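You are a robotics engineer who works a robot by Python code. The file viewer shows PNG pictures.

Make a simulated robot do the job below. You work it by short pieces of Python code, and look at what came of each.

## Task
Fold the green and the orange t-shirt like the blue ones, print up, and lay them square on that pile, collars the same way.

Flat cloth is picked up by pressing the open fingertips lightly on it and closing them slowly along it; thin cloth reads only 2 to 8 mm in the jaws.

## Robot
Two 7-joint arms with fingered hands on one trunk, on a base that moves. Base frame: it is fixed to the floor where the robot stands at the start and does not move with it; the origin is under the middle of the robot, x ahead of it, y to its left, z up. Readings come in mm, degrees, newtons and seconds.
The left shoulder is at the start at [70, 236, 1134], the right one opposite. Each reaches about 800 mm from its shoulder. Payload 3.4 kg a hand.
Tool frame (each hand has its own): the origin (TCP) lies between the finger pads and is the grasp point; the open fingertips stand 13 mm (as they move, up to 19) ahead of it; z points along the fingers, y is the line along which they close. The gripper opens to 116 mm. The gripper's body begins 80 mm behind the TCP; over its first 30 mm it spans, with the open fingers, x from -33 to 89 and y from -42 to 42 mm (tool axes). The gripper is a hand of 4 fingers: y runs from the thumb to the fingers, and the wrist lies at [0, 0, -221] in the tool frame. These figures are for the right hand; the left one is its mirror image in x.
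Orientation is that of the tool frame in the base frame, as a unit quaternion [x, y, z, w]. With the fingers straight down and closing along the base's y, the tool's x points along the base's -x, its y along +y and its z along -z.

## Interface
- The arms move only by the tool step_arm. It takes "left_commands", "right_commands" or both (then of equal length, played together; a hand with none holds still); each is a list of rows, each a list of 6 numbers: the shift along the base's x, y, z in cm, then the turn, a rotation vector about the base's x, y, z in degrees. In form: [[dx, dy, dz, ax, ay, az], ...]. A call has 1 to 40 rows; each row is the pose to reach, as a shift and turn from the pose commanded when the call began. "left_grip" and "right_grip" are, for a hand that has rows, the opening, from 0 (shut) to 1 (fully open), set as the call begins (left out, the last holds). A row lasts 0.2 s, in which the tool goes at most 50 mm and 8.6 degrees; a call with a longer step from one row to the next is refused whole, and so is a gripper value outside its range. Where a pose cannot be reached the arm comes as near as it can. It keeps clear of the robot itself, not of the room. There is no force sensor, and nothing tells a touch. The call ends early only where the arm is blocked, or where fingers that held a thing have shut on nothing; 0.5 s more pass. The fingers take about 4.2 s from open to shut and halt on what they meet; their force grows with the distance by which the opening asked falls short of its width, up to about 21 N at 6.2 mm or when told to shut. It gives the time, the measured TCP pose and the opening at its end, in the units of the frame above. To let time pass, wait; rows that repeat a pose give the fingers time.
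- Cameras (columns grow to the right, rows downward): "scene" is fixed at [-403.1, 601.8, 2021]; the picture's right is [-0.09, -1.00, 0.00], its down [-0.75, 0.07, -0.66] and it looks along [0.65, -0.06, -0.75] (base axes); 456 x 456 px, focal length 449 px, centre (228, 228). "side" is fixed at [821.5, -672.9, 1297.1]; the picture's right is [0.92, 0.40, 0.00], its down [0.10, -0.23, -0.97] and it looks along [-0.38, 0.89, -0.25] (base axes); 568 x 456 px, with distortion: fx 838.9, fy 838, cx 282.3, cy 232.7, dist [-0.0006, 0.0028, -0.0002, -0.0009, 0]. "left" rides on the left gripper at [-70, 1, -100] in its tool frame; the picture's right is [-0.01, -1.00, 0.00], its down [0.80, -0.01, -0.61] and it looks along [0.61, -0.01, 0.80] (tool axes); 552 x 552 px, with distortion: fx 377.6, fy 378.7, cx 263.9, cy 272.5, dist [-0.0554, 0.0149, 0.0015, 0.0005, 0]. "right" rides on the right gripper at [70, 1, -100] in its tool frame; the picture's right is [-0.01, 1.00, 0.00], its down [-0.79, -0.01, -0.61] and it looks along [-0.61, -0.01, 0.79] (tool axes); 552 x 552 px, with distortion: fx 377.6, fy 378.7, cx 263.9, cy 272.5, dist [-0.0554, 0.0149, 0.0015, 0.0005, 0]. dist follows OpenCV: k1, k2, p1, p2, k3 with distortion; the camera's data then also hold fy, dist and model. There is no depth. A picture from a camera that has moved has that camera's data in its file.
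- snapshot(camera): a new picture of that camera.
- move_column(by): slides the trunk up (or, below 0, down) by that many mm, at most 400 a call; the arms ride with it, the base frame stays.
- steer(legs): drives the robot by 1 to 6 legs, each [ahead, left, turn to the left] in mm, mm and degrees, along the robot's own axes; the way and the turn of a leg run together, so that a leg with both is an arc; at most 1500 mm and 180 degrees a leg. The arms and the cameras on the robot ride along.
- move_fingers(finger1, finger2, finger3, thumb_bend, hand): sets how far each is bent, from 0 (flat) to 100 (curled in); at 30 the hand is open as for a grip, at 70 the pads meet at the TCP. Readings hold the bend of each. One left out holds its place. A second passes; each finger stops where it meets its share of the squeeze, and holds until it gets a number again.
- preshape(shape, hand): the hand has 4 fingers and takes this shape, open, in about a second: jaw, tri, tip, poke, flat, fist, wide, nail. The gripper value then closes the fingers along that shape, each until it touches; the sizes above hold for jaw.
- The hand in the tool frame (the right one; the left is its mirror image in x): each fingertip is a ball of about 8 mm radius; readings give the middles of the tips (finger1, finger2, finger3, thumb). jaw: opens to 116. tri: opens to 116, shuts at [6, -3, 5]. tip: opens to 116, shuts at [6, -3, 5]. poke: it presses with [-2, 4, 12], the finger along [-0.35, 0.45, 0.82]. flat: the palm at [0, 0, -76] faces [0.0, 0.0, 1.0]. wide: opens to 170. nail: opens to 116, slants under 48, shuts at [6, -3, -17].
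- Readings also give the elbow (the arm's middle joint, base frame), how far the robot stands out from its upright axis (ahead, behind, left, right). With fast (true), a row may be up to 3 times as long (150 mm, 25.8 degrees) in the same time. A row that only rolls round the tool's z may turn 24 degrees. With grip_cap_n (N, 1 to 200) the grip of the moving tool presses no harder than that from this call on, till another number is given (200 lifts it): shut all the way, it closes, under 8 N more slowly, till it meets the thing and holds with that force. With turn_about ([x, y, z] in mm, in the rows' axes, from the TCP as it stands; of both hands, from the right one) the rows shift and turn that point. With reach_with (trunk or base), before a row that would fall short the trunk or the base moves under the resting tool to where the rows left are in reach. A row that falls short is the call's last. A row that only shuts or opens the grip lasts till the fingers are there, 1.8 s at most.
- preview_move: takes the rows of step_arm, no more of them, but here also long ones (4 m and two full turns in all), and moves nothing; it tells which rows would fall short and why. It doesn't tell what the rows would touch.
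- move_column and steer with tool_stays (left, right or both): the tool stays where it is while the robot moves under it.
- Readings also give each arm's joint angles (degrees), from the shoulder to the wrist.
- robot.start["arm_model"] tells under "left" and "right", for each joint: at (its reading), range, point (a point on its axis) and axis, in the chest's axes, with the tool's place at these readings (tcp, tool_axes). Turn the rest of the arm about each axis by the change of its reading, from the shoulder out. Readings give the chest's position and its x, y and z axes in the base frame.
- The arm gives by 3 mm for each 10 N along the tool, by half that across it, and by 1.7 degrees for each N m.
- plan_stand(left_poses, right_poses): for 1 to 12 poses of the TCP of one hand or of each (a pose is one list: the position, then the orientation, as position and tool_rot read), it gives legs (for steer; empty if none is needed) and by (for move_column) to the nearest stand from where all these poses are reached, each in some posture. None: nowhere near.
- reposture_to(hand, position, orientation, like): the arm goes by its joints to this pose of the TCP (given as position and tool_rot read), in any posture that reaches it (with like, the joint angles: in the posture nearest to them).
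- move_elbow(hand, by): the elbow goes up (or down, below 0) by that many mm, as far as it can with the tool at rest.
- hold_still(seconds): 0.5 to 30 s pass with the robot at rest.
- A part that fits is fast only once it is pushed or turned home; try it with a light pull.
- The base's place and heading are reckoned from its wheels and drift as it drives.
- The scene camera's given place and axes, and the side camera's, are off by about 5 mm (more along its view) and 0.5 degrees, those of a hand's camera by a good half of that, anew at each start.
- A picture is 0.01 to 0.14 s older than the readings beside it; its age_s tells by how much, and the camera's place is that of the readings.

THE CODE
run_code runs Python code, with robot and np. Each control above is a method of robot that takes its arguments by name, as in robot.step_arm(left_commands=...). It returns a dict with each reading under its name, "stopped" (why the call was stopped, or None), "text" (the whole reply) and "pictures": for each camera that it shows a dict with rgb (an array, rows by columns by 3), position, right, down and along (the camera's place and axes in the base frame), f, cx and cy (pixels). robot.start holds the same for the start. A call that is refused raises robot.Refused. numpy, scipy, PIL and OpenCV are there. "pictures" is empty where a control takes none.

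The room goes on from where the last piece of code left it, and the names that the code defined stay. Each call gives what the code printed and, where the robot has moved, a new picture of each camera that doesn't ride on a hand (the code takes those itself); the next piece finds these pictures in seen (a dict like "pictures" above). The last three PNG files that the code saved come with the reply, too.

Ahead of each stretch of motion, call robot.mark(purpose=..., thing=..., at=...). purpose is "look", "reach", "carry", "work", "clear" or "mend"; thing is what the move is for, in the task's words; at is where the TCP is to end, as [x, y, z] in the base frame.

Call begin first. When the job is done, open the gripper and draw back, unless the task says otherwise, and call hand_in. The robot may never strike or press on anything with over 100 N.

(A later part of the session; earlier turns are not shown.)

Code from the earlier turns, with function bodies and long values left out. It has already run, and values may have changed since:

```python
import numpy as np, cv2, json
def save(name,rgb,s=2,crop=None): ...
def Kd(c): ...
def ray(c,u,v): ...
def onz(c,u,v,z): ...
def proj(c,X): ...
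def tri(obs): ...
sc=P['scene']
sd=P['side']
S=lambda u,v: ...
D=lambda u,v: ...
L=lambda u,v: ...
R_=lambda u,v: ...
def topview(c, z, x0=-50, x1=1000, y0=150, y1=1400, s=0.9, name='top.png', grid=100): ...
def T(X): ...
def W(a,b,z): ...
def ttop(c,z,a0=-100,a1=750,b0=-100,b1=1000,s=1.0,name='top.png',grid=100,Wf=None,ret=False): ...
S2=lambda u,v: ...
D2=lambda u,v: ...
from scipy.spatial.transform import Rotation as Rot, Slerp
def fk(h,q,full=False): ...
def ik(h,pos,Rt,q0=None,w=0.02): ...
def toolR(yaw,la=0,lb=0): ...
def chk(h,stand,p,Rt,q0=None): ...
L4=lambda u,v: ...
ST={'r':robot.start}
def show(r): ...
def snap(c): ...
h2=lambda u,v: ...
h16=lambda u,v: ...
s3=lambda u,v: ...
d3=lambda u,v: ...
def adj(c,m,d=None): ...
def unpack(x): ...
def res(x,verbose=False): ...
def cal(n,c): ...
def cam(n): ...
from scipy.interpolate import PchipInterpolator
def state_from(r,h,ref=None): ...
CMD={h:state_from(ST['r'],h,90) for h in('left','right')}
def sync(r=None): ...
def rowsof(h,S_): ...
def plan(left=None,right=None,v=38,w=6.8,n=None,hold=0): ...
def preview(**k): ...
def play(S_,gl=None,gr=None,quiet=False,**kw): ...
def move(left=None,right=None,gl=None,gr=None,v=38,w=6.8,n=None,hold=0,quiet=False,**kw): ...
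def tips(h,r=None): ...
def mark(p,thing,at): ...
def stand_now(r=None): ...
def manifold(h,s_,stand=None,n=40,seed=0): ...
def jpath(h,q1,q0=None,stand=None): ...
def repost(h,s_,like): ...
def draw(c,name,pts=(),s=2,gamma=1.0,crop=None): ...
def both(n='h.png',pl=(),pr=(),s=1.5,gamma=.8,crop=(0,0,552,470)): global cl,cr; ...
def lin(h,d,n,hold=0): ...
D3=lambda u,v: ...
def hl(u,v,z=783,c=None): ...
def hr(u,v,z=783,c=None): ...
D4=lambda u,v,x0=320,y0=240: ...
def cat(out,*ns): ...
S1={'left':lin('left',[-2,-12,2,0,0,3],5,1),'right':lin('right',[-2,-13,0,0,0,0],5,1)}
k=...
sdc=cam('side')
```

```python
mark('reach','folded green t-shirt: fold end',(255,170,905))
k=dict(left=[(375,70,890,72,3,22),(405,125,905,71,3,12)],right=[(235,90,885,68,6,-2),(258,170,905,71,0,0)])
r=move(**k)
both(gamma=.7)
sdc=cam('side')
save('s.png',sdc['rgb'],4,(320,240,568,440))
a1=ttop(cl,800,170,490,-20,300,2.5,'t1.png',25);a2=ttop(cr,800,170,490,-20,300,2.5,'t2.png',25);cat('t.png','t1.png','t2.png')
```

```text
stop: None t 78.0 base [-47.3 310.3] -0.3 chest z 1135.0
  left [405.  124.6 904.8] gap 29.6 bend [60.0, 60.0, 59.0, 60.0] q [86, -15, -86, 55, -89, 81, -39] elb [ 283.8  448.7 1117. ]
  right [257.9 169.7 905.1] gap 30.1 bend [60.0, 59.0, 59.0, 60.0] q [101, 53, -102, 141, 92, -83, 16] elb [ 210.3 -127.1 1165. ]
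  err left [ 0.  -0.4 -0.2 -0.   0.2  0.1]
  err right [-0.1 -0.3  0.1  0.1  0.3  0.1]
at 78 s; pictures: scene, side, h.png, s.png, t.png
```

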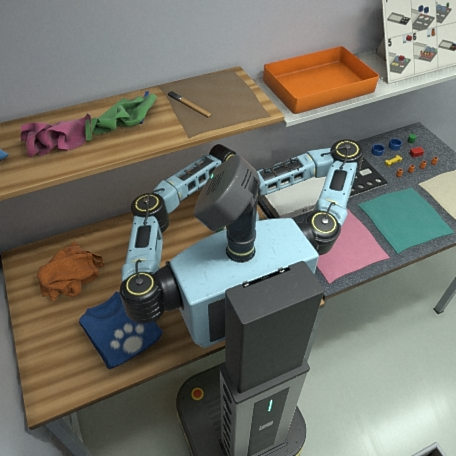

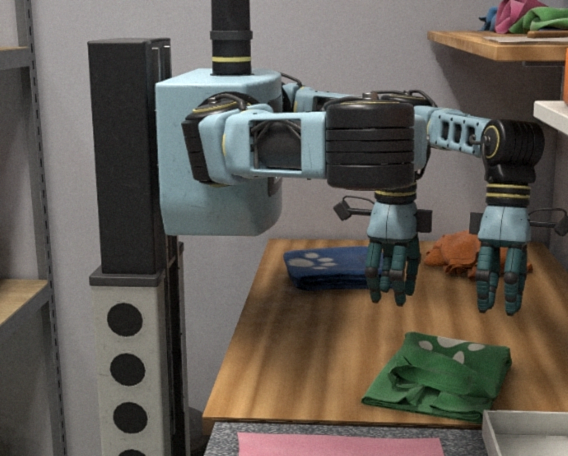

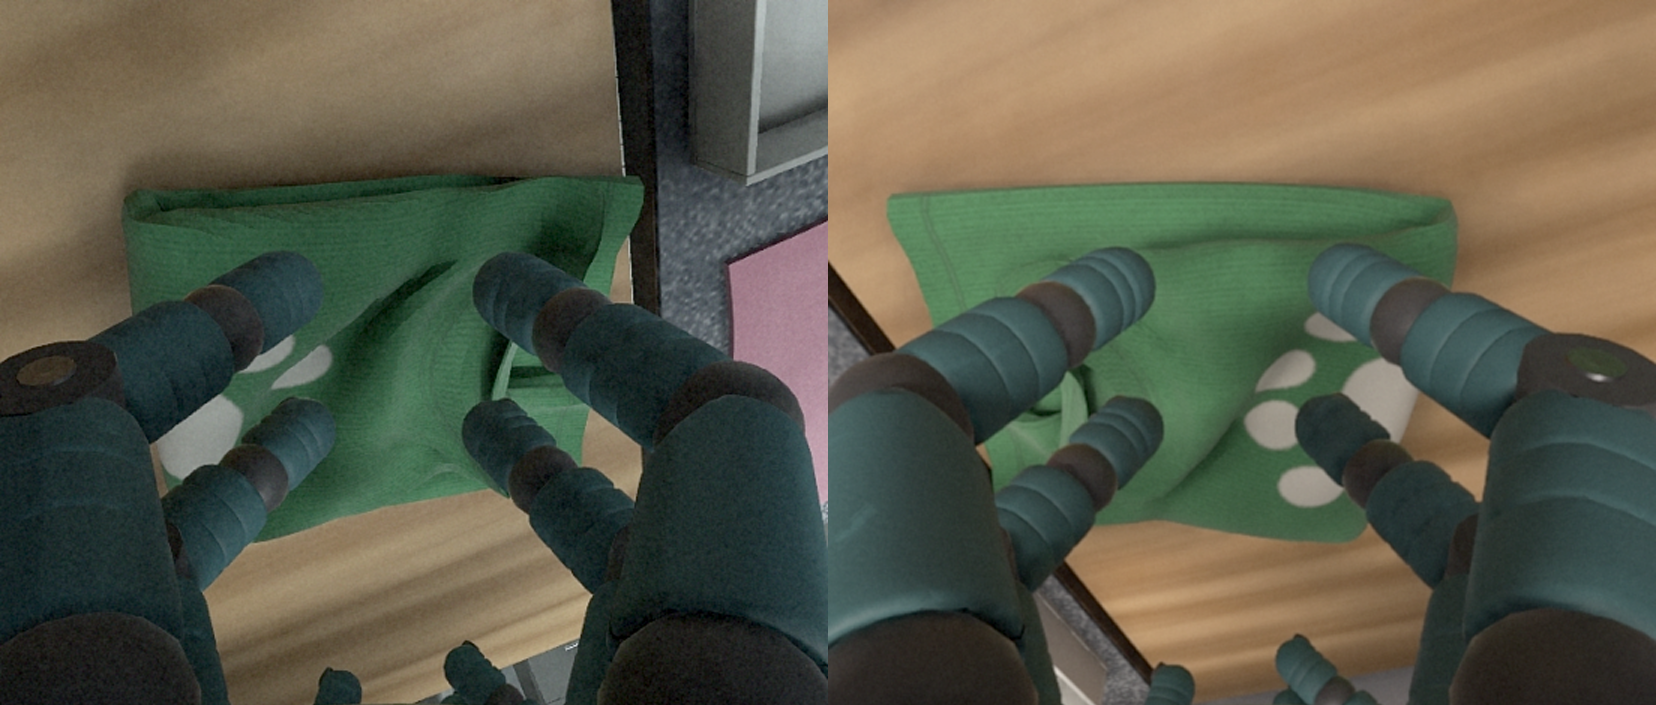

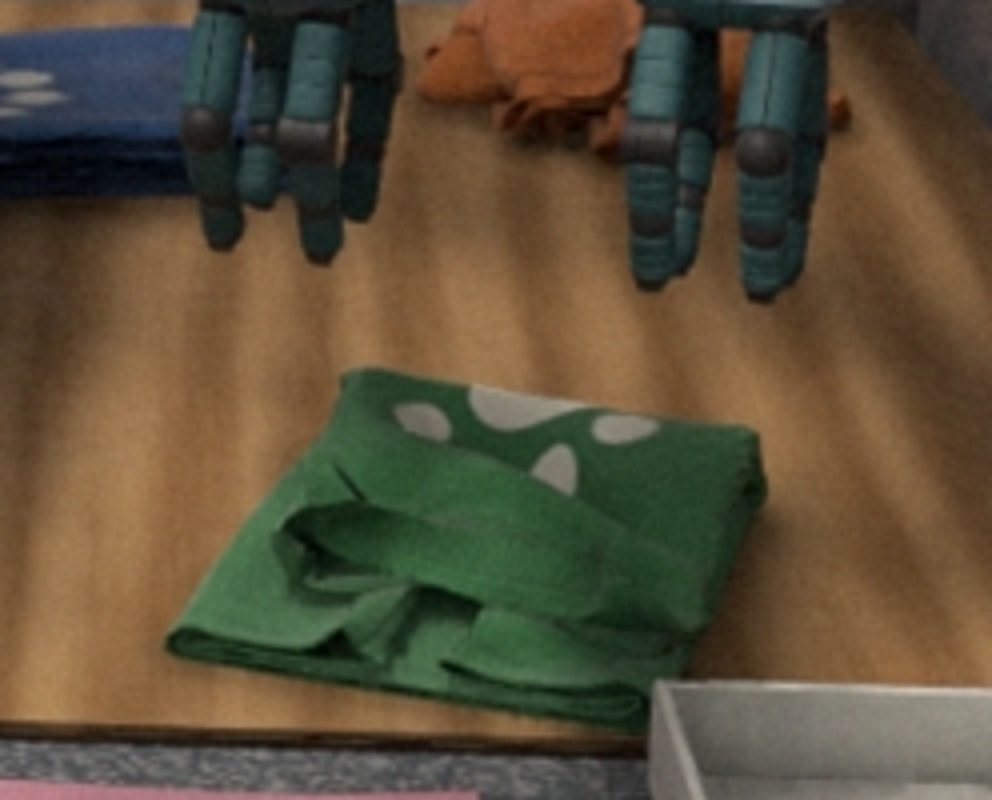

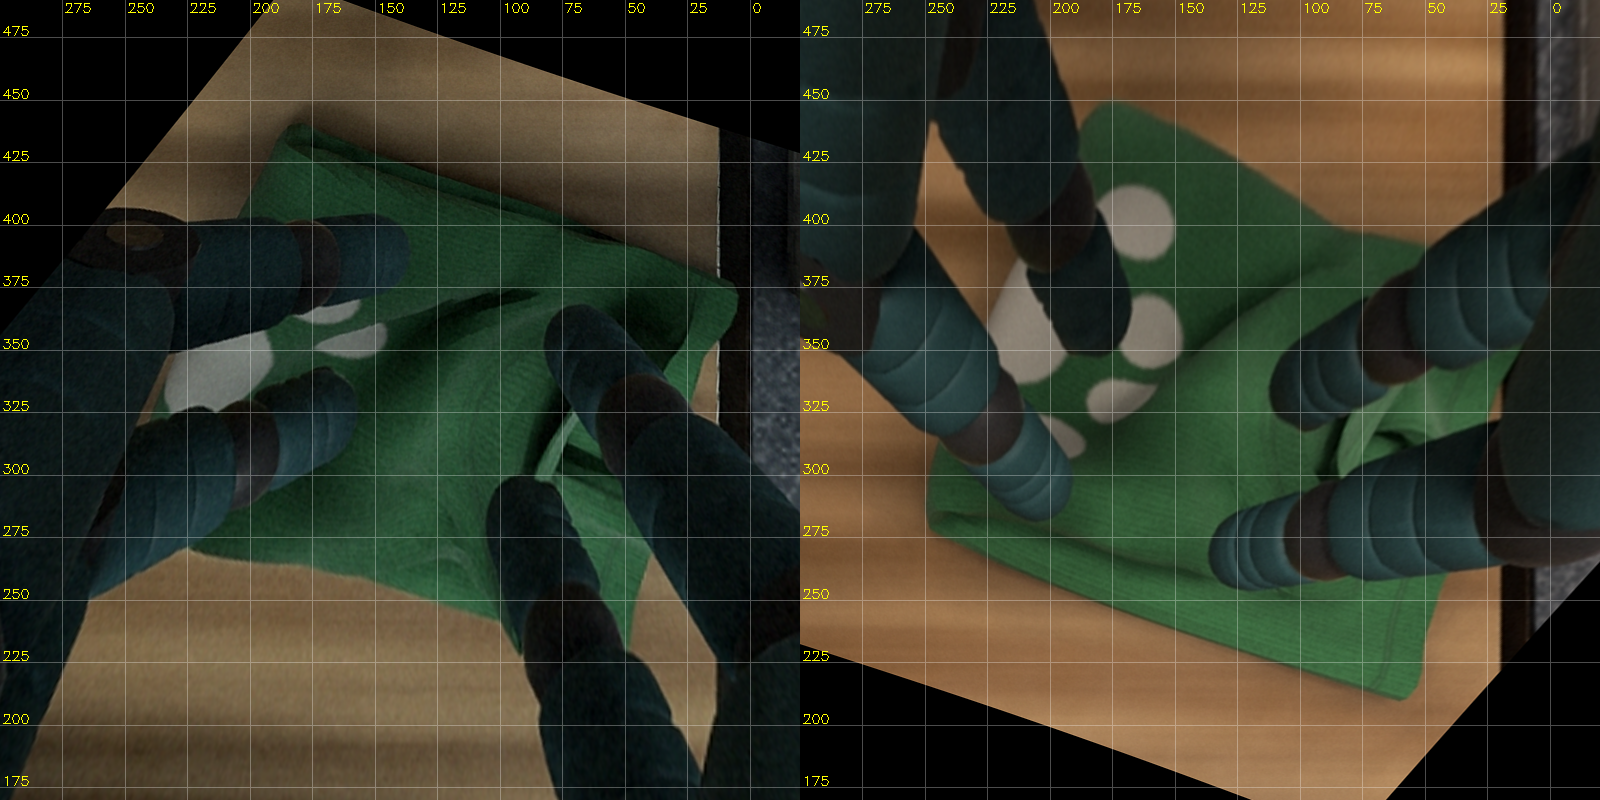

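```python
import time
HL=lambda u,v:(cl,(u+.5)/1.5-.5,(v+.5)/1.5-.5)
HR=lambda u,v:(cr,(u-828+.5)/1.5-.5,(v+.5)/1.5-.5)
SD=lambda u,v:(sdc,*D4(u,v))
for n,o in dict(toe_far=[HR(1312,486),SD(626,429)],toe3=[HR(1272,424),SD(553,472)],toe2=[HR(1285,370),HL(303,365)],toe_near=[HR(1330,326),SD(423,421)],collar=[HL(503,350),HR(1085,425)],foldfar=[HL(128,205),SD(762,470),HR(1362,535)],foldnear=[HR(1450,215),SD(348,378)]).items():
    X_,e=tri(o);print(n,T(X_),e)
draw(cl,'l.png',s=3,gamma=.6,crop=(60,90,460,380));draw(cr,'r.png',s=3,gamma=.8,crop=(20,100,440,380))
```

```text
toe_far [382.5 169.  817.4] [array([-0.5, -1.1]), array([ 0.4, -0.4])]
toe3 [354.3 159.5 802.8] [array([0.2, 0.5]), array([-0.2,  0.1])]
toe2 [343.  166.2 777.8] [array([-6.4,  0.5]), array([-6.5,  1.6])]
toe_near [310.1 195.8 807.5] [array([-0.1, -0.2]), array([ 0.1, -0.1])]
collar [326.1  77.4 803. ] [array([-1.8,  0. ]), array([-1.7,  0.5])]
foldfar [438.1 183.5 800.4] [array([ 1.1, -1.6]), array([ 2. , -3.1]), array([-2.3, -6.4])]
foldnear [284.  247.1 803.6] [array([0.8, 2.3]), array([-0.8,  0.3])]
at 78 s; pictures: l.png, r.png
```

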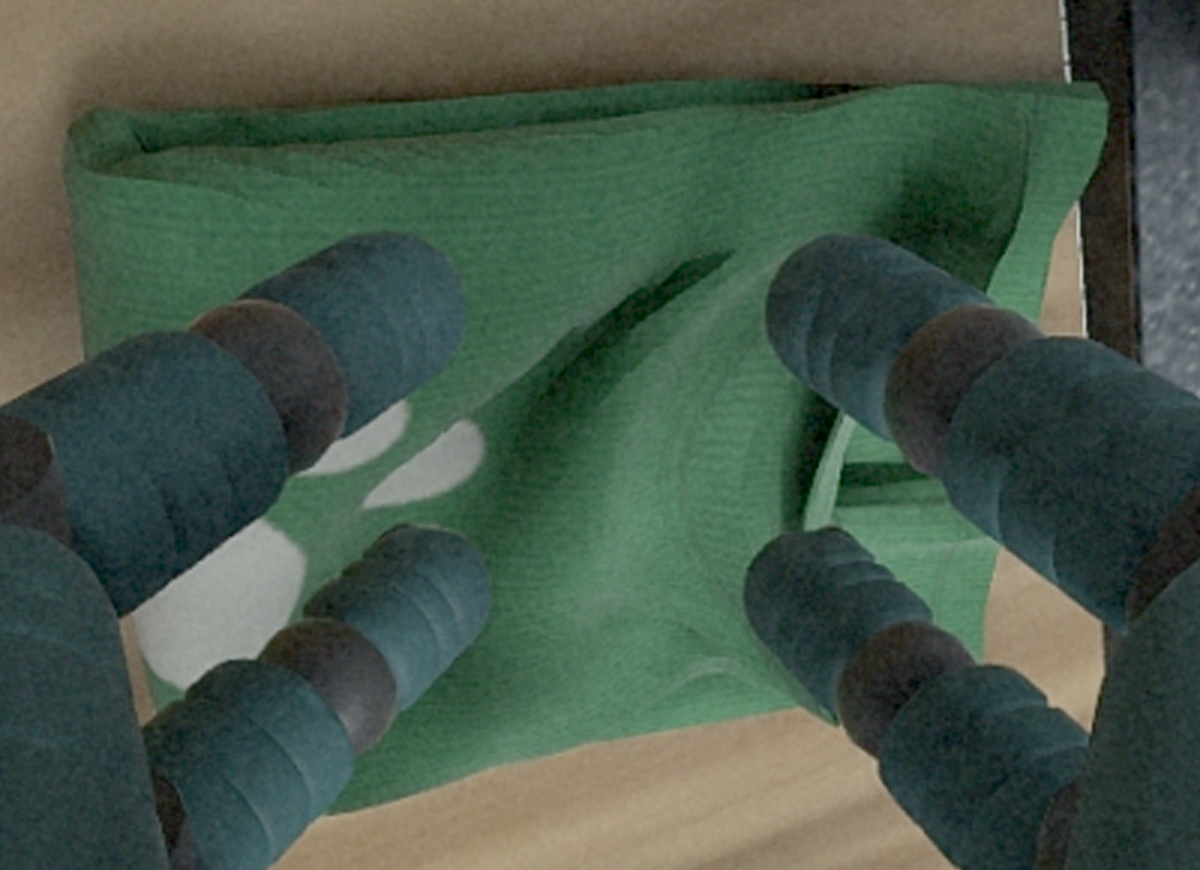

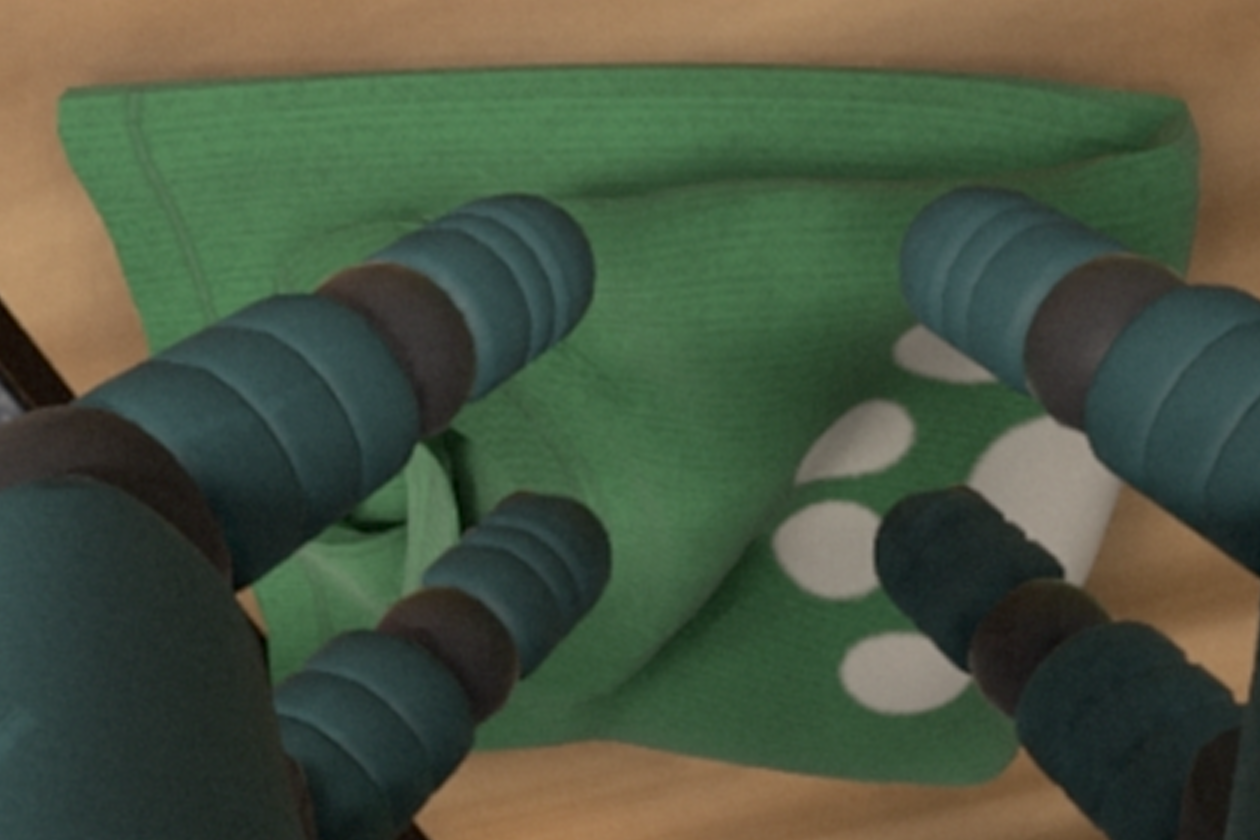

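```python
def pair(c,z,ang,half,lean=0,spread=0):
    # c: centre (a,b); ang: tool yaw (direction of tool y); left hand lies at ang-90; lean: wrists towards ang; spread: wrists apart
    n=np.array([np.cos(np.radians(ang)),np.sin(np.radians(ang))]); u=np.array([n[1],-n[0]])
    return [(*(np.array(c)+s*half*u),z,ang,*(lean*n+s*spread*u)) for s in(1,-1)]
def track(h,stand,seq,q0):
    for s_ in seq:
        q0,e,el=chk(h,stand,s_[:3],toolR(*s_[3:]),q0); print(h,np.round(s_).astype(int).tolist(),q0.astype(int).tolist(),e,el)
    return q0
seq1=[pair((354,205),797,66.7,58,8,3),pair((335,190),900,80,58,5,3),pair((270,250),1000,130,58,0,3),pair((270,320),1030,170,58,0,3)]
seq2=[pair((140,380),1030,184.5,58,0,3),pair((260,640),1030,194.5,58,5,3),pair((190,620),920,194.5,58,10,3),pair((104,598),838,194.5,58,15,3),pair((104,598),838,194.5,58,0,3)]
for i,h in enumerate(('left','right')):
    q=track(h,stand_now(),[s_[i] for s_ in seq1],ST['r'][h+'_joint angles'])
    q=track(h,(-190,320,14.5,1134),[s_[i] for s_ in seq2],q)
```

```text
left [407, 182, 797, 67, 6, 6] [76, -10, -94, 55, -92, 78, -48] 0.0 [ 285.  468. 1070.]
left [392, 180, 900, 80, 4, 4] [87, -7, -89, 67, -89, 87, -26] 0.0 [ 296.  481. 1121.]
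left [314, 287, 1000, 130, 2, 2] [100, 17, -84, 106, -76, 94, 40] 0.0 [ 294.  596. 1184.]
left [280, 377, 1030, 170, 1, 3] [106, 38, -82, 125, -69, 94, 79] 0.0 [ 251.  688. 1205.]
left [135, 438, 1030, 184, 0, 3] [106, 29, -83, 116, -71, 94, 78] 0.0 [  24.  730. 1207.]
left [245, 696, 1030, 194, -6, 2] [104, 53, -88, 91, -82, 97, 40] 0.0 [ -55.  803. 1181.]
left [175, 676, 920, 194, -10, 0] [94, 70, -94, 120, -95, 80, 51] 0.0 [-127.  833. 1142.]
left [89, 654, 838, 194, -15, -1] [84, 84, -104, 142, -118, 68, 62] 0.0 [-199.  838. 1122.]
left [89, 654, 838, 194, -1, 3] [86, 76, -102, 130, -99, 76, 55] 0.0 [-157.  837. 1123.]
right [301, 228, 797, 67, 0, 9] [88, 26, -110, 116, 79, -80, 25] 0.0 [ 282.  -27. 1116.]
right [278, 200, 900, 80, -2, 5] [99, 39, -101, 132, 90, -87, 13] 0.0 [ 254.  -80. 1165.]
right [226, 213, 1000, 130, -2, -2] [104, 43, -81, 141, 108, -92, -31] 0.0 [ 236.  -98. 1191.]
right [260, 263, 1030, 170, -1, -3] [102, 31, -77, 126, 109, -96, -73] 0.0 [ 267.  -48. 1192.]
right [145, 322, 1030, 184, 0, -3] [101, 39, -77, 126, 108, -98, -81] 0.0 [ 190.   17. 1183.]
right [275, 584, 1030, 194, -4, -4] [105, -21, -90, 35, 100, -92, -124] 5.1 [ 133.  287. 1198.]
right [205, 564, 920, 194, -9, -5] [98, -9, -98, 74, 91, -79, -97] 0.0 [ 173.  240. 1168.]
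right [119, 542, 838, 194, -14, -7] [94, -10, -107, 93, 77, -73, -73] 0.0 [ 172.  246. 1143.]
right [119, 542, 838, 194, 1, -3] [88, -8, -102, 83, 89, -76, -88] 0.0 [ 177.  237. 1119.]
at 78 s; pictures: none, as the robot has not moved
```

```python
def pmove(*ps,**k): return move(left=[p[0] for p in ps],right=[p[1] for p in ps],**k)
def pprev(*ps,**k): return preview(left=[p[0] for p in ps],right=[p[1] for p in ps],**k)
c0=np.array([354.3,208.2]); n0=np.array([.404,.915]); an0=66.2
ps=[pair(c0,850,an0,58,8,3),pair(c0,798,an0,58,8,3)]
pprev(*ps,v=24)
mark('reach','folded green t-shirt: fold end',ps[-1][0])
r=pmove(*ps,v=24,gl=41,gr=41)
print(tips('left'),tips('right'))
both(gamma=.7)
sdc=cam('side')
save('s.png',sdc['rgb'],4,(320,240,568,440))
```

```text
7 rows: every row is in reach
left fingertips at the last pose, as now bent (base frame): [[662.0, 546.0, 790.0], [624.0, 550.0, 791.0], [620.0, 503.0, 797.0], [658.0, 501.0, 795.0]]
right fingertips at the last pose, as now bent (base frame): [[509.0, 560.0, 789.0], [547.0, 557.0, 791.0], [543.0, 510.0, 797.0], [506.0, 514.0, 795.0]]
stop: None t 79.9 base [-47.3 310.4] -0.3 chest z 1135.0
  left [407.4 185.2 799. ] gap 41.1 bend [56.0, 56.0, 56.0, 56.0] q [76, -9, -94, 56, -92, 78, -48] elb [ 284.9  473.7 1071. ]
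  right [301.2 232.4 798.5] gap 40.6 bend [56.0, 56.0, 56.0, 56.0] q [89, 26, -111, 116, 80, -80, 26] elb [ 283.6  -20.  1122. ]
  err left [0.  0.4 1.  0.3 0.1 0. ]
  err right [-0.   0.8  0.5  0.   0.2  0.1]
[[435.8 203.5 789.5]
 [400.6 217.1 790.9]
 [378.8 167.1 798.6]
 [412.5 151.2 797.1]] [[294.4 265.4 788.4]
 [329.7 248.9 790.4]
 [307.3 198.6 798.6]
 [273.3 212.2 796.8]]
at 80 s; pictures: scene, side, h.png, s.png
```

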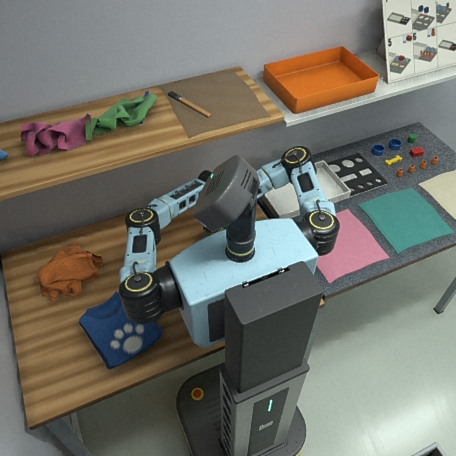

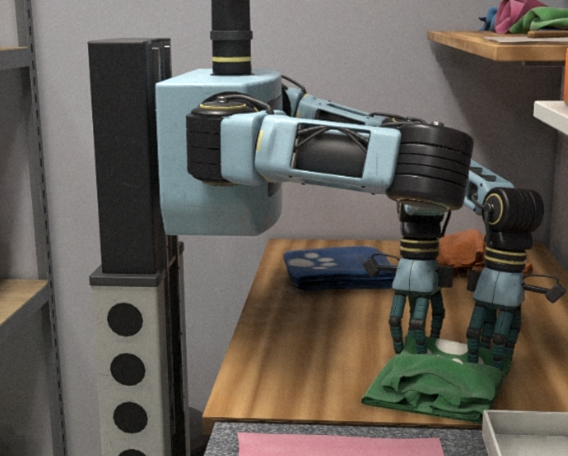

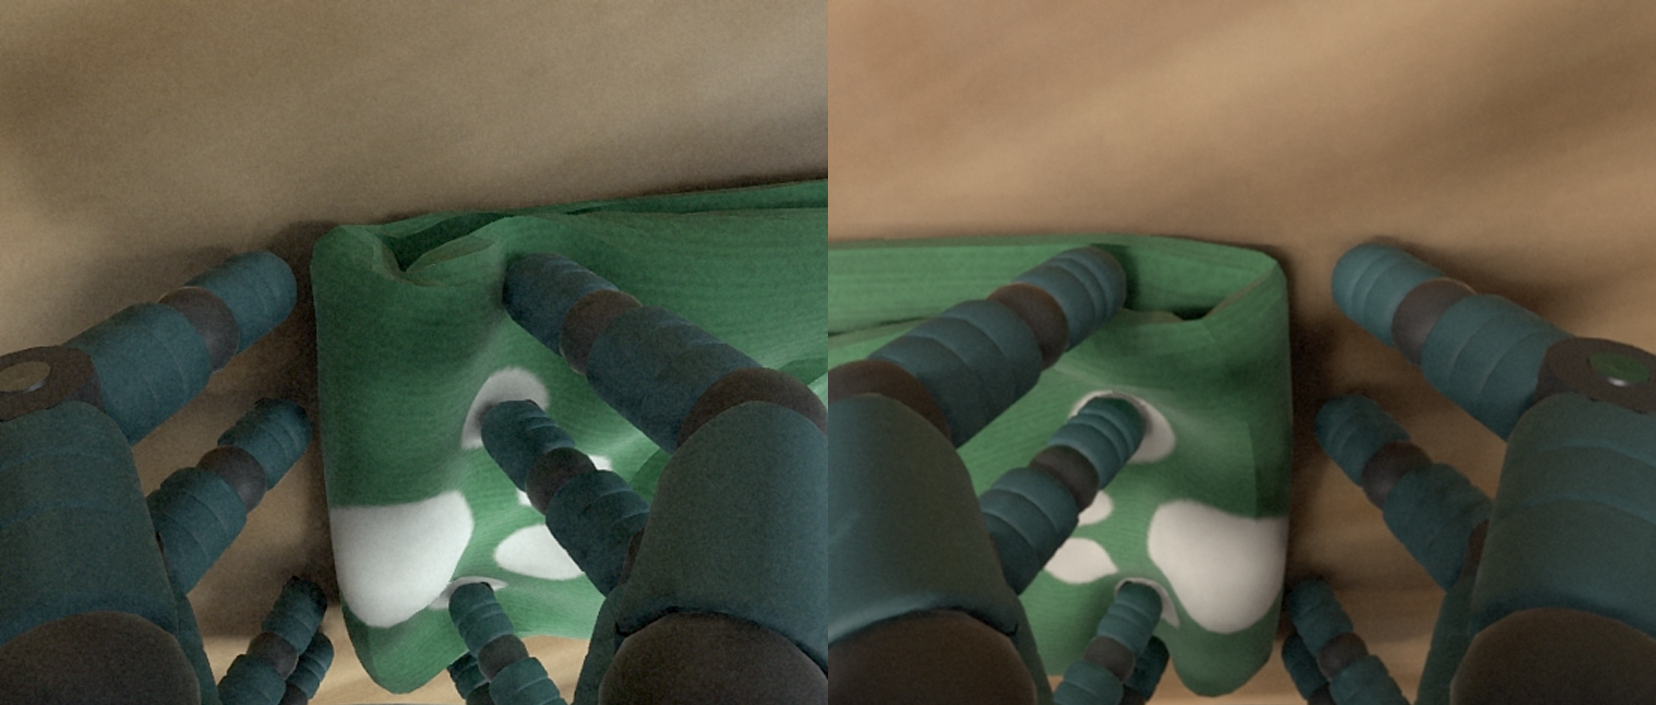

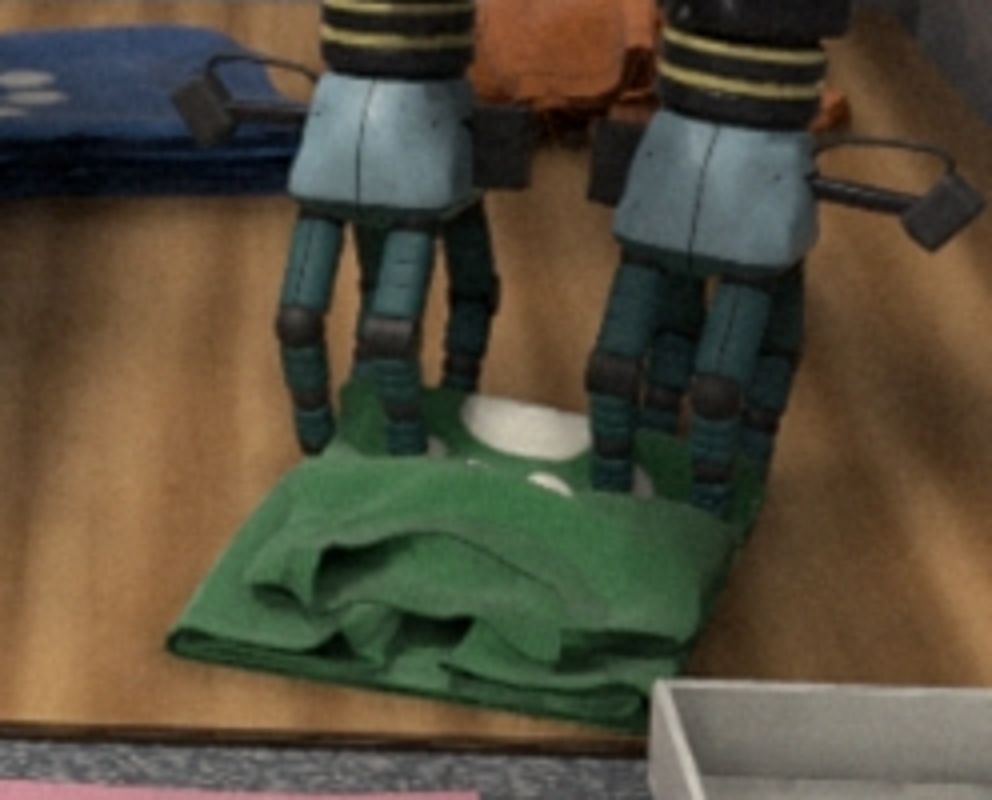

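```python
c1=c0-12*n0; p1=pair(c1,796,an0,58,13,3)
mark('carry','folded green t-shirt',p1[0])
r=play({h:lin(h,np.array(p1[i])-CMD[h],6,4) for i,h in enumerate(('left','right'))},gl=0,gr=0)
both('h0.png',gamma=.7)
print(r['left_fingertips'],r['right_fingertips'])
```

```text
stop: None t 82.9 base [-47.3 310.3] -0.3 chest z 1134.9
  left [402.5 173.  798.3] gap 14.1 bend [72.0, 70.0, 66.0, 62.0] q [75, -8, -92, 56, -91, 75, -50] elb [ 284.3  478.1 1064. ]
  right [296.3 221.5 798.2] gap 0.0 bend [69.0, 71.0, 66.0, 70.0] q [90, 24, -112, 115, 83, -83, 26] elb [ 286.1  -12.4 1122. ]
  err left [-0.  -0.8  2.3 -0.1 -0.   0.3]
  err right [-0.1  0.9  2.2 -0.1 -0.4 -0. ]
[[-18.5, 3.2, 3.9], [18.8, 7.4, 4.6], [18.9, -14.6, 5.3], [-18.3, -17.8, 4.2]] [[18.6, 10.3, 5.8], [-19.2, 4.9, 4.5], [-19.0, -13.3, 5.0], [18.7, -6.0, 4.8]]
at 83 s; pictures: scene, side, h0.png
```

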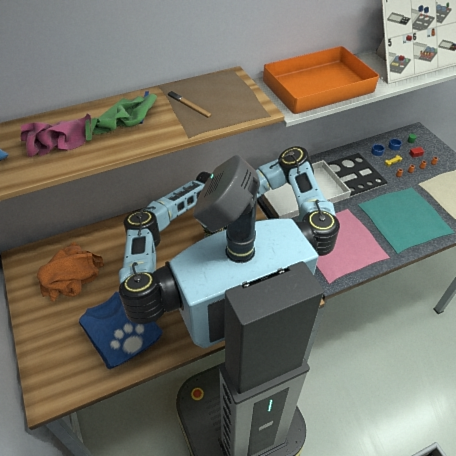

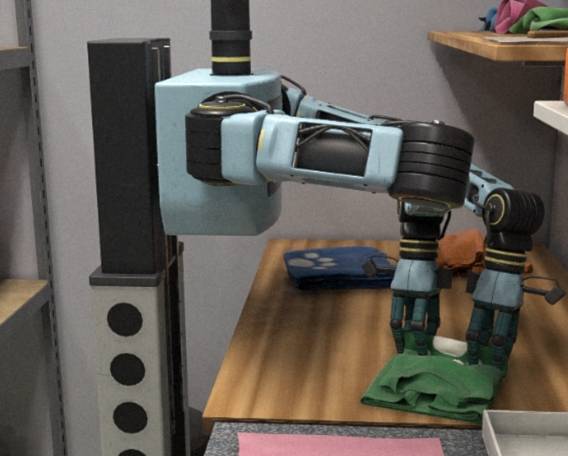

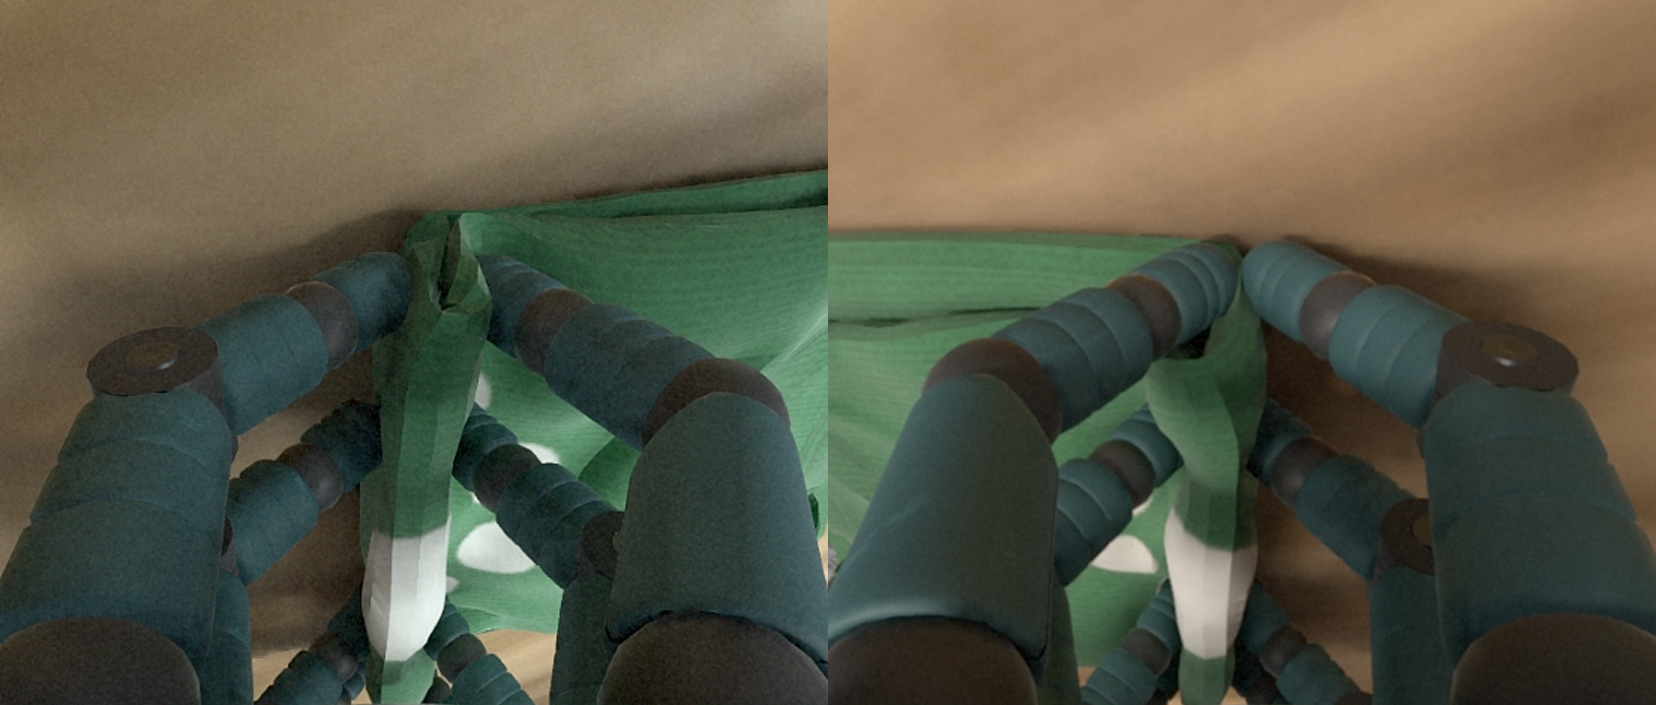

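```python
scc=cal('scene',sc);sdd=cal('side',sd)
X_,e=tri([(scc,*S2(682,279)[1:]),(sdd,*D2(994,94)[1:])]);print(T(X_),e)
zs=X_[2]; print([T(onz(scc,*S2(u,v)[1:],zs)) for u,v in[(0,462),(340,370)]], T(onz(sdd,*D2(856,64)[1:],zs)))
o,rr=ray(sdd,*D2(994,121)[1:]); print('bottom',T(o+rr*np.linalg.norm(X_-o)))
ps=[pair((335,175),860,68,58,8,3),pair((285,150),925,90,58,3,3),pair((235,205),975,130,58,0,3),pair((235,290),1010,165,58,0,3)]
pprev(*ps,v=28,w=5.5)
S_=plan(left=[p[0] for p in ps],right=[p[1] for p in ps],v=28,w=5.5)
print(np.linalg.norm(S_['left'][:,:3]-S_['right'][:,:3],axis=1).round())
q=track('left',stand_now(),S_['left'][::3],ST['r']['left_joint angles'])
```

```text
[ 3.5850e+02 -7.0000e-01  1.2568e+03] [array([-0.1, -0.7]), array([-1.1,  1.3])]
[array([ 372.8,  774. , 1256.8]), array([ 366.2,  420.7, 1256.8])] [ 361.9  899.3 1256.8]
bottom [ 360.3   -1.6 1243.1]
23 rows: right hand would fall short: row 8, 9, 10, 11, 12, 13, 14, 15, 16, 17, 18, 19, 20 (row 8: joint 4 at its end (1 is at the shoulder); short by 21.0 mm and 6.0 degrees; another posture of the arm reaches the last pose; with reach_with the robot looks for a place from which the rows are in reach)
left fingertips at the last pose, as now bent (base frame): [[437.0, 647.0, 1005.0], [435.0, 608.0, 1008.0], [456.0, 610.0, 1006.0], [458.0, 647.0, 1006.0]]
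right fingertips at the last pose, as now bent (base frame): [[439.0, 493.0, 1003.0], [442.0, 531.0, 1006.0], [461.0, 532.0, 1006.0], [455.0, 495.0, 1004.0]]
[117. 117. 117. 116. 115. 114. 116. 117. 115. 112. 110. 110. 111. 114.
 116. 118. 118. 118. 117. 116. 116. 116. 116.]
left [400, 167, 813, 66, 7, 9] [76, -10, -92, 56, -91, 77, -49] 0.0 [ 284.  469. 1072.]
left [389, 153, 861, 68, 6, 6] [82, -13, -90, 58, -90, 83, -42] 0.0 [ 285.  454. 1099.]
left [360, 150, 906, 80, 4, 4] [87, -12, -88, 66, -89, 88, -21] 0.0 [ 288.  457. 1124.]
left [326, 159, 940, 99, 3, 3] [91, -9, -86, 77, -87, 91, 7] 0.0 [ 292.  470. 1141.]
left [294, 210, 963, 119, 3, 2] [93, 1, -84, 96, -84, 93, 34] 0.0 [ 301.  521. 1154.]
left [272, 261, 982, 137, 2, 2] [95, 12, -82, 110, -80, 94, 56] 0.0 [ 300.  570. 1164.]
left [259, 302, 997, 151, 2, 2] [97, 20, -80, 119, -77, 95, 72] 0.0 [ 292.  611. 1174.]
left [252, 336, 1007, 162, 1, 3] [98, 28, -78, 126, -74, 95, 82] 0.0 [ 280.  646. 1178.]
at 87 s; pictures: scene, side
```

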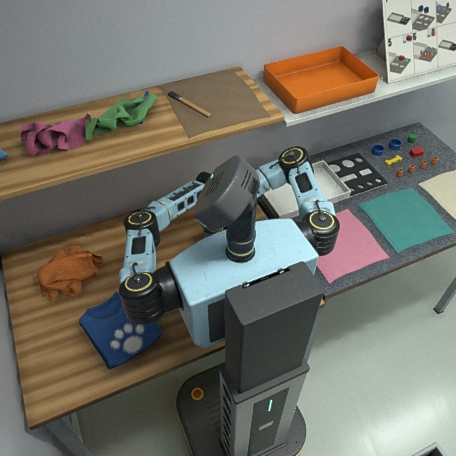

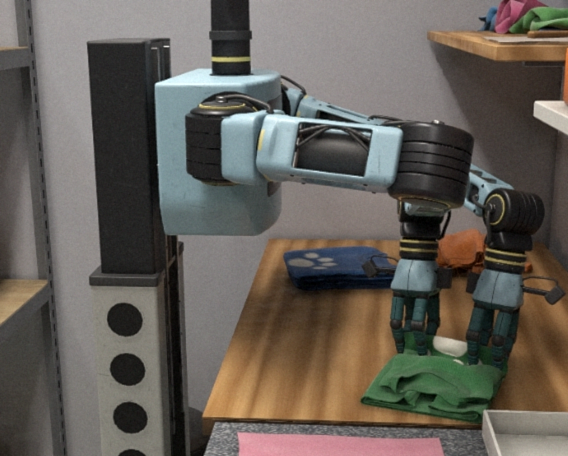

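```python
def pplan(ways,v=30,w=6,n=None,hold=0):
    # ways: rows of (ca,cb,z,ang,half,lean,spread); first row = present
    wy=np.array(ways,float); d=np.linalg.norm(np.diff(wy[:,:3],axis=0),axis=1)+np.abs(np.diff(wy[:,4]))
    dur=np.maximum(np.maximum(d/v,np.hypot(np.diff(wy[:,3]),np.diff(wy[:,5]))/w),.3); t=np.r_[0,np.cumsum(dur)]
    N=n or int(np.ceil(t[-1]*1.1))
    while True:
        u=np.arange(1,N+1)/N; u=u-0.35*np.sin(2*np.pi*u)/(2*np.pi)*(N>3)
        Q=PchipInterpolator(t,wy)(u*t[-1]); ps=[pair(q[:2],*q[2:]) for q in Q]
        S_={h:np.array([p[i] for p in ps]) for i,h in enumerate(('left','right'))}
        p0=pair(wy[0,:2],*wy[0,2:])
        for i,h in enumerate(('left','right')): S_[h]+=(CMD[h]-np.array(p0[i]))*(1-u)[:,None]
        ok=True
        for h,ss in S_.items():
            al=np.vstack([CMD[h],ss])
            if np.linalg.norm(np.diff(al[:,:3],axis=0),axis=1).max()>49: ok=False
            if max(np.degrees(Rot.from_matrix(toolR(*al[i+1,3:])@toolR(*al[i,3:]).T).magnitude()) for i in range(N))>8.4: ok=False
        if ok: break
        N+=1
    return {h:np.vstack([ss]+[ss[-1]]*hold) for h,ss in S_.items()}
def prevS(S_):
    t=robot.preview_move(**{h+'_commands':rowsof(h,s_[:40]) for h,s_ in S_.items()})['text']
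    print(len(list(S_.values())[0]),'rows:',[x for x in t.split('\n') if 'fingertips' not in x]); return 'every row' in t
S_=pplan([(*c1,796,an0,58,13,3),(338,185,865,70,58,7,3),(315,215,925,95,58,2,3),(283,275,958,142,58,0,3),(258,315,1020,178,58,0,3)],v=28,w=5.5)
print(S_['left'][:,:3].round().astype(int).tolist())
if prevS(S_):
    mark('carry','folded green t-shirt',S_['left'][-1])
    r=play(S_)
    both(gamma=.7)
    sdc=cam('side'); save('s.png',sdc['rgb'],4,(280,150,528,400))
```

```text
[[400, 169, 815], [398, 166, 833], [395, 165, 850], [393, 165, 865], [390, 169, 878], [387, 177, 891], [383, 189, 904], [378, 204, 915], [373, 219, 924], [368, 232, 931], [362, 247, 936], [355, 262, 940], [348, 276, 943], [340, 290, 947], [331, 304, 950], [323, 315, 955], [314, 326, 961], [306, 335, 968], [298, 343, 976], [290, 350, 984], [283, 356, 992], [277, 361, 999], [271, 366, 1006], [266, 369, 1013], [260, 373, 1020]]
25 rows: ['every row is in reach']
stop: None t 96.3 base [-47.3 310.4] -0.3 chest z 1134.4
  left [ 260.2  373.8 1019.3] gap 13.9 bend [72.0, 71.0, 67.0, 62.0] q [101, 36, -78, 129, -71, 96, 93] elb [ 260.3  684.7 1185. ]
  right [ 256.2  258.1 1020.4] gap 0.0 bend [69.0, 71.0, 66.0, 70.0] q [106, 34, -82, 128, 111, -92, -83] elb [ 256.5  -56.2 1207. ]
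  err left [ 0.2  0.9 -0.7 -0.2  0.4 -0. ]
  err right [ 0.2  1.1  0.4  0.1  0.3 -0.1]
at 97 s; pictures: scene, side, h.png, s.png
```

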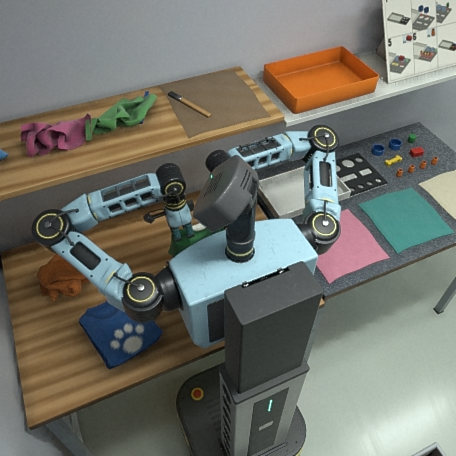

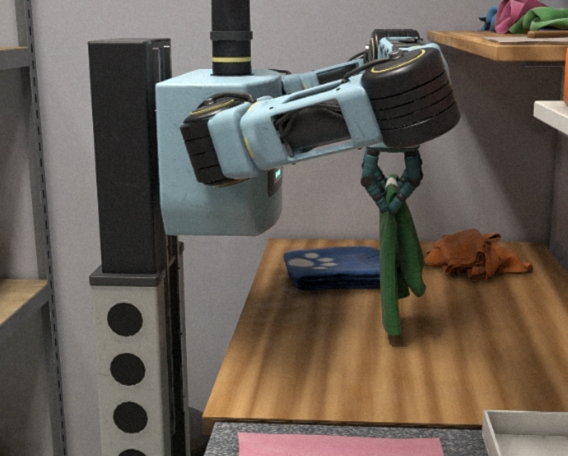

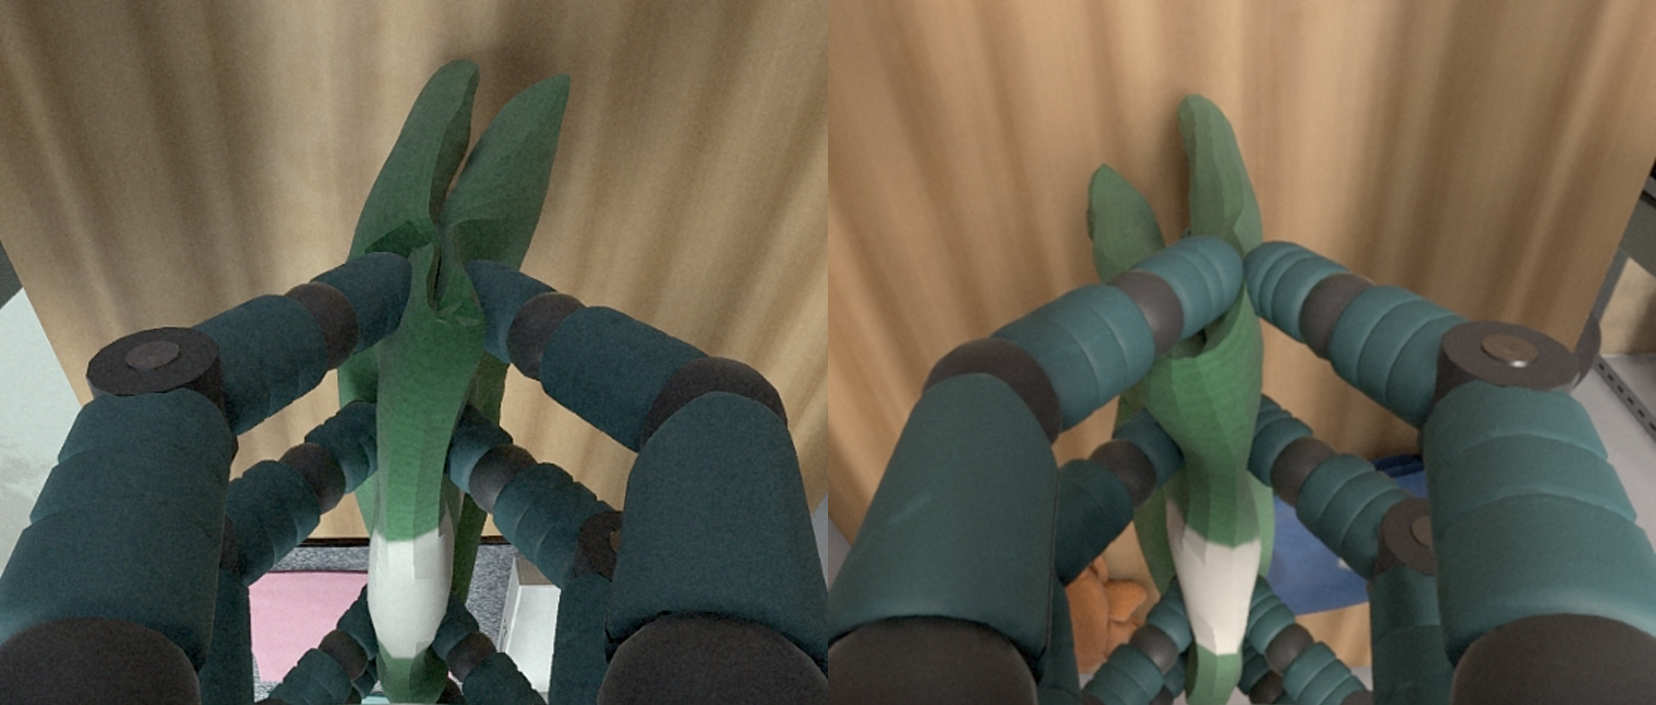

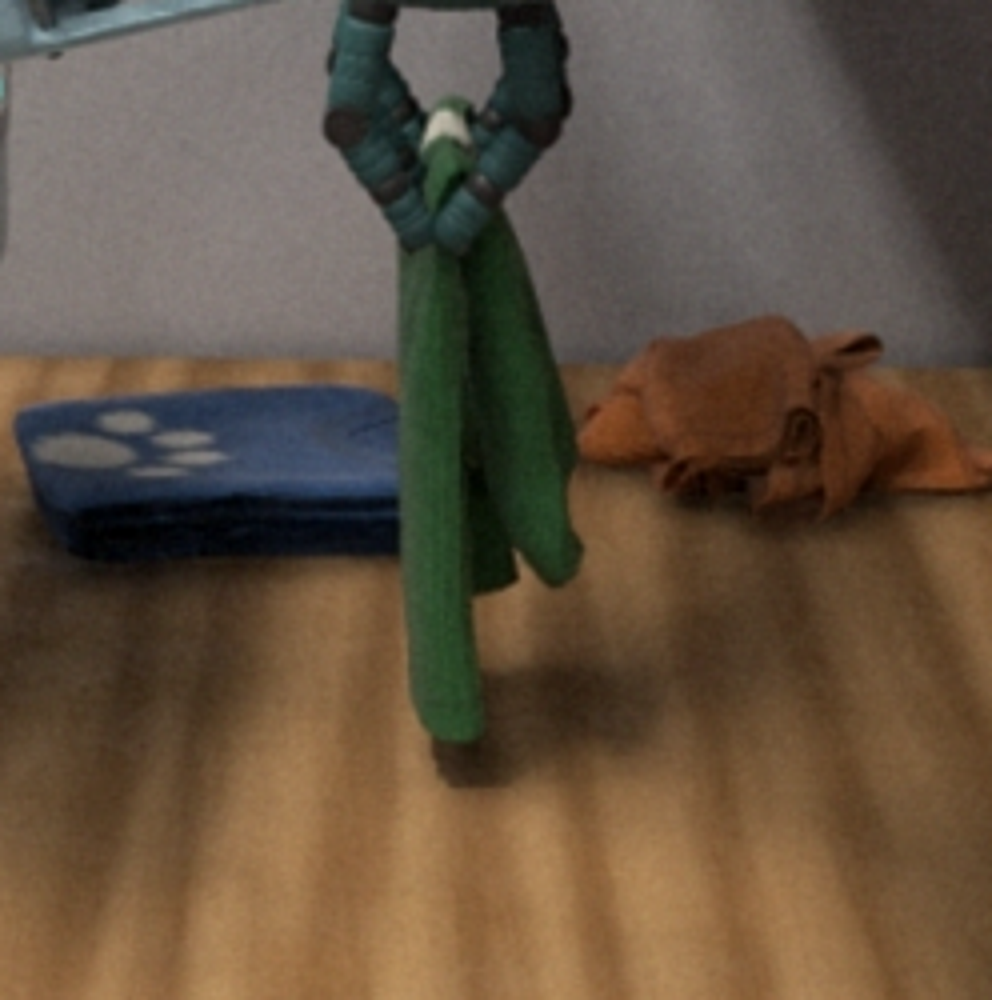

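```python
print(CMD, ST['r']['clock'])
both(gamma=.7)
sdc=cam('side'); scc2=cam('scene')
SD4=lambda u,v:(sdc,*D4(u,v,280,150))
for n,o in dict(hem_near=[SD4(455,738),HR(1192,97)],sh_near=[SD4(562,583),HR(1103,165)],hem_far=[SD4(490,590),HL(465,62)]).items():
    X_,e=tri(o);print(n,T(X_),e)
o,rr=ray(*HL(567,75)); print([T(o+rr*t) for t in(240,260,280,300)])
save('sc.png',scc2['rgb'],6,(130,170,260,290))
```

```text
{'left': array([2.60024171e+02, 3.72964668e+02, 1.02000000e+03, 1.78000000e+02,
       1.04698490e-01, 2.99817248e+00]), 'right': array([ 2.55975829e+02,  2.57035332e+02,  1.02000000e+03,  1.78000000e+02,
       -1.04698490e-01, -2.99817248e+00])} 96.3
hem_near [267.2 243.9 805.1] [array([ 1.9, -0.1]), array([ 4. , -0.1])]
sh_near [306.  256.4 866.3] [array([ 0.5, -0.1]), array([ 1.3, -0.2])]
hem_far [289.5 401.9 813. ] [array([ 1.2, -0.1]), array([-3.1, -0.1])]
[array([321.4, 407.8, 886.3]), array([326.3, 404.6, 867.2]), array([331.3, 401.3, 848.1]), array([336.2, 398.1, 828.9])]
at 100 s; pictures: h.png, sc.png
```

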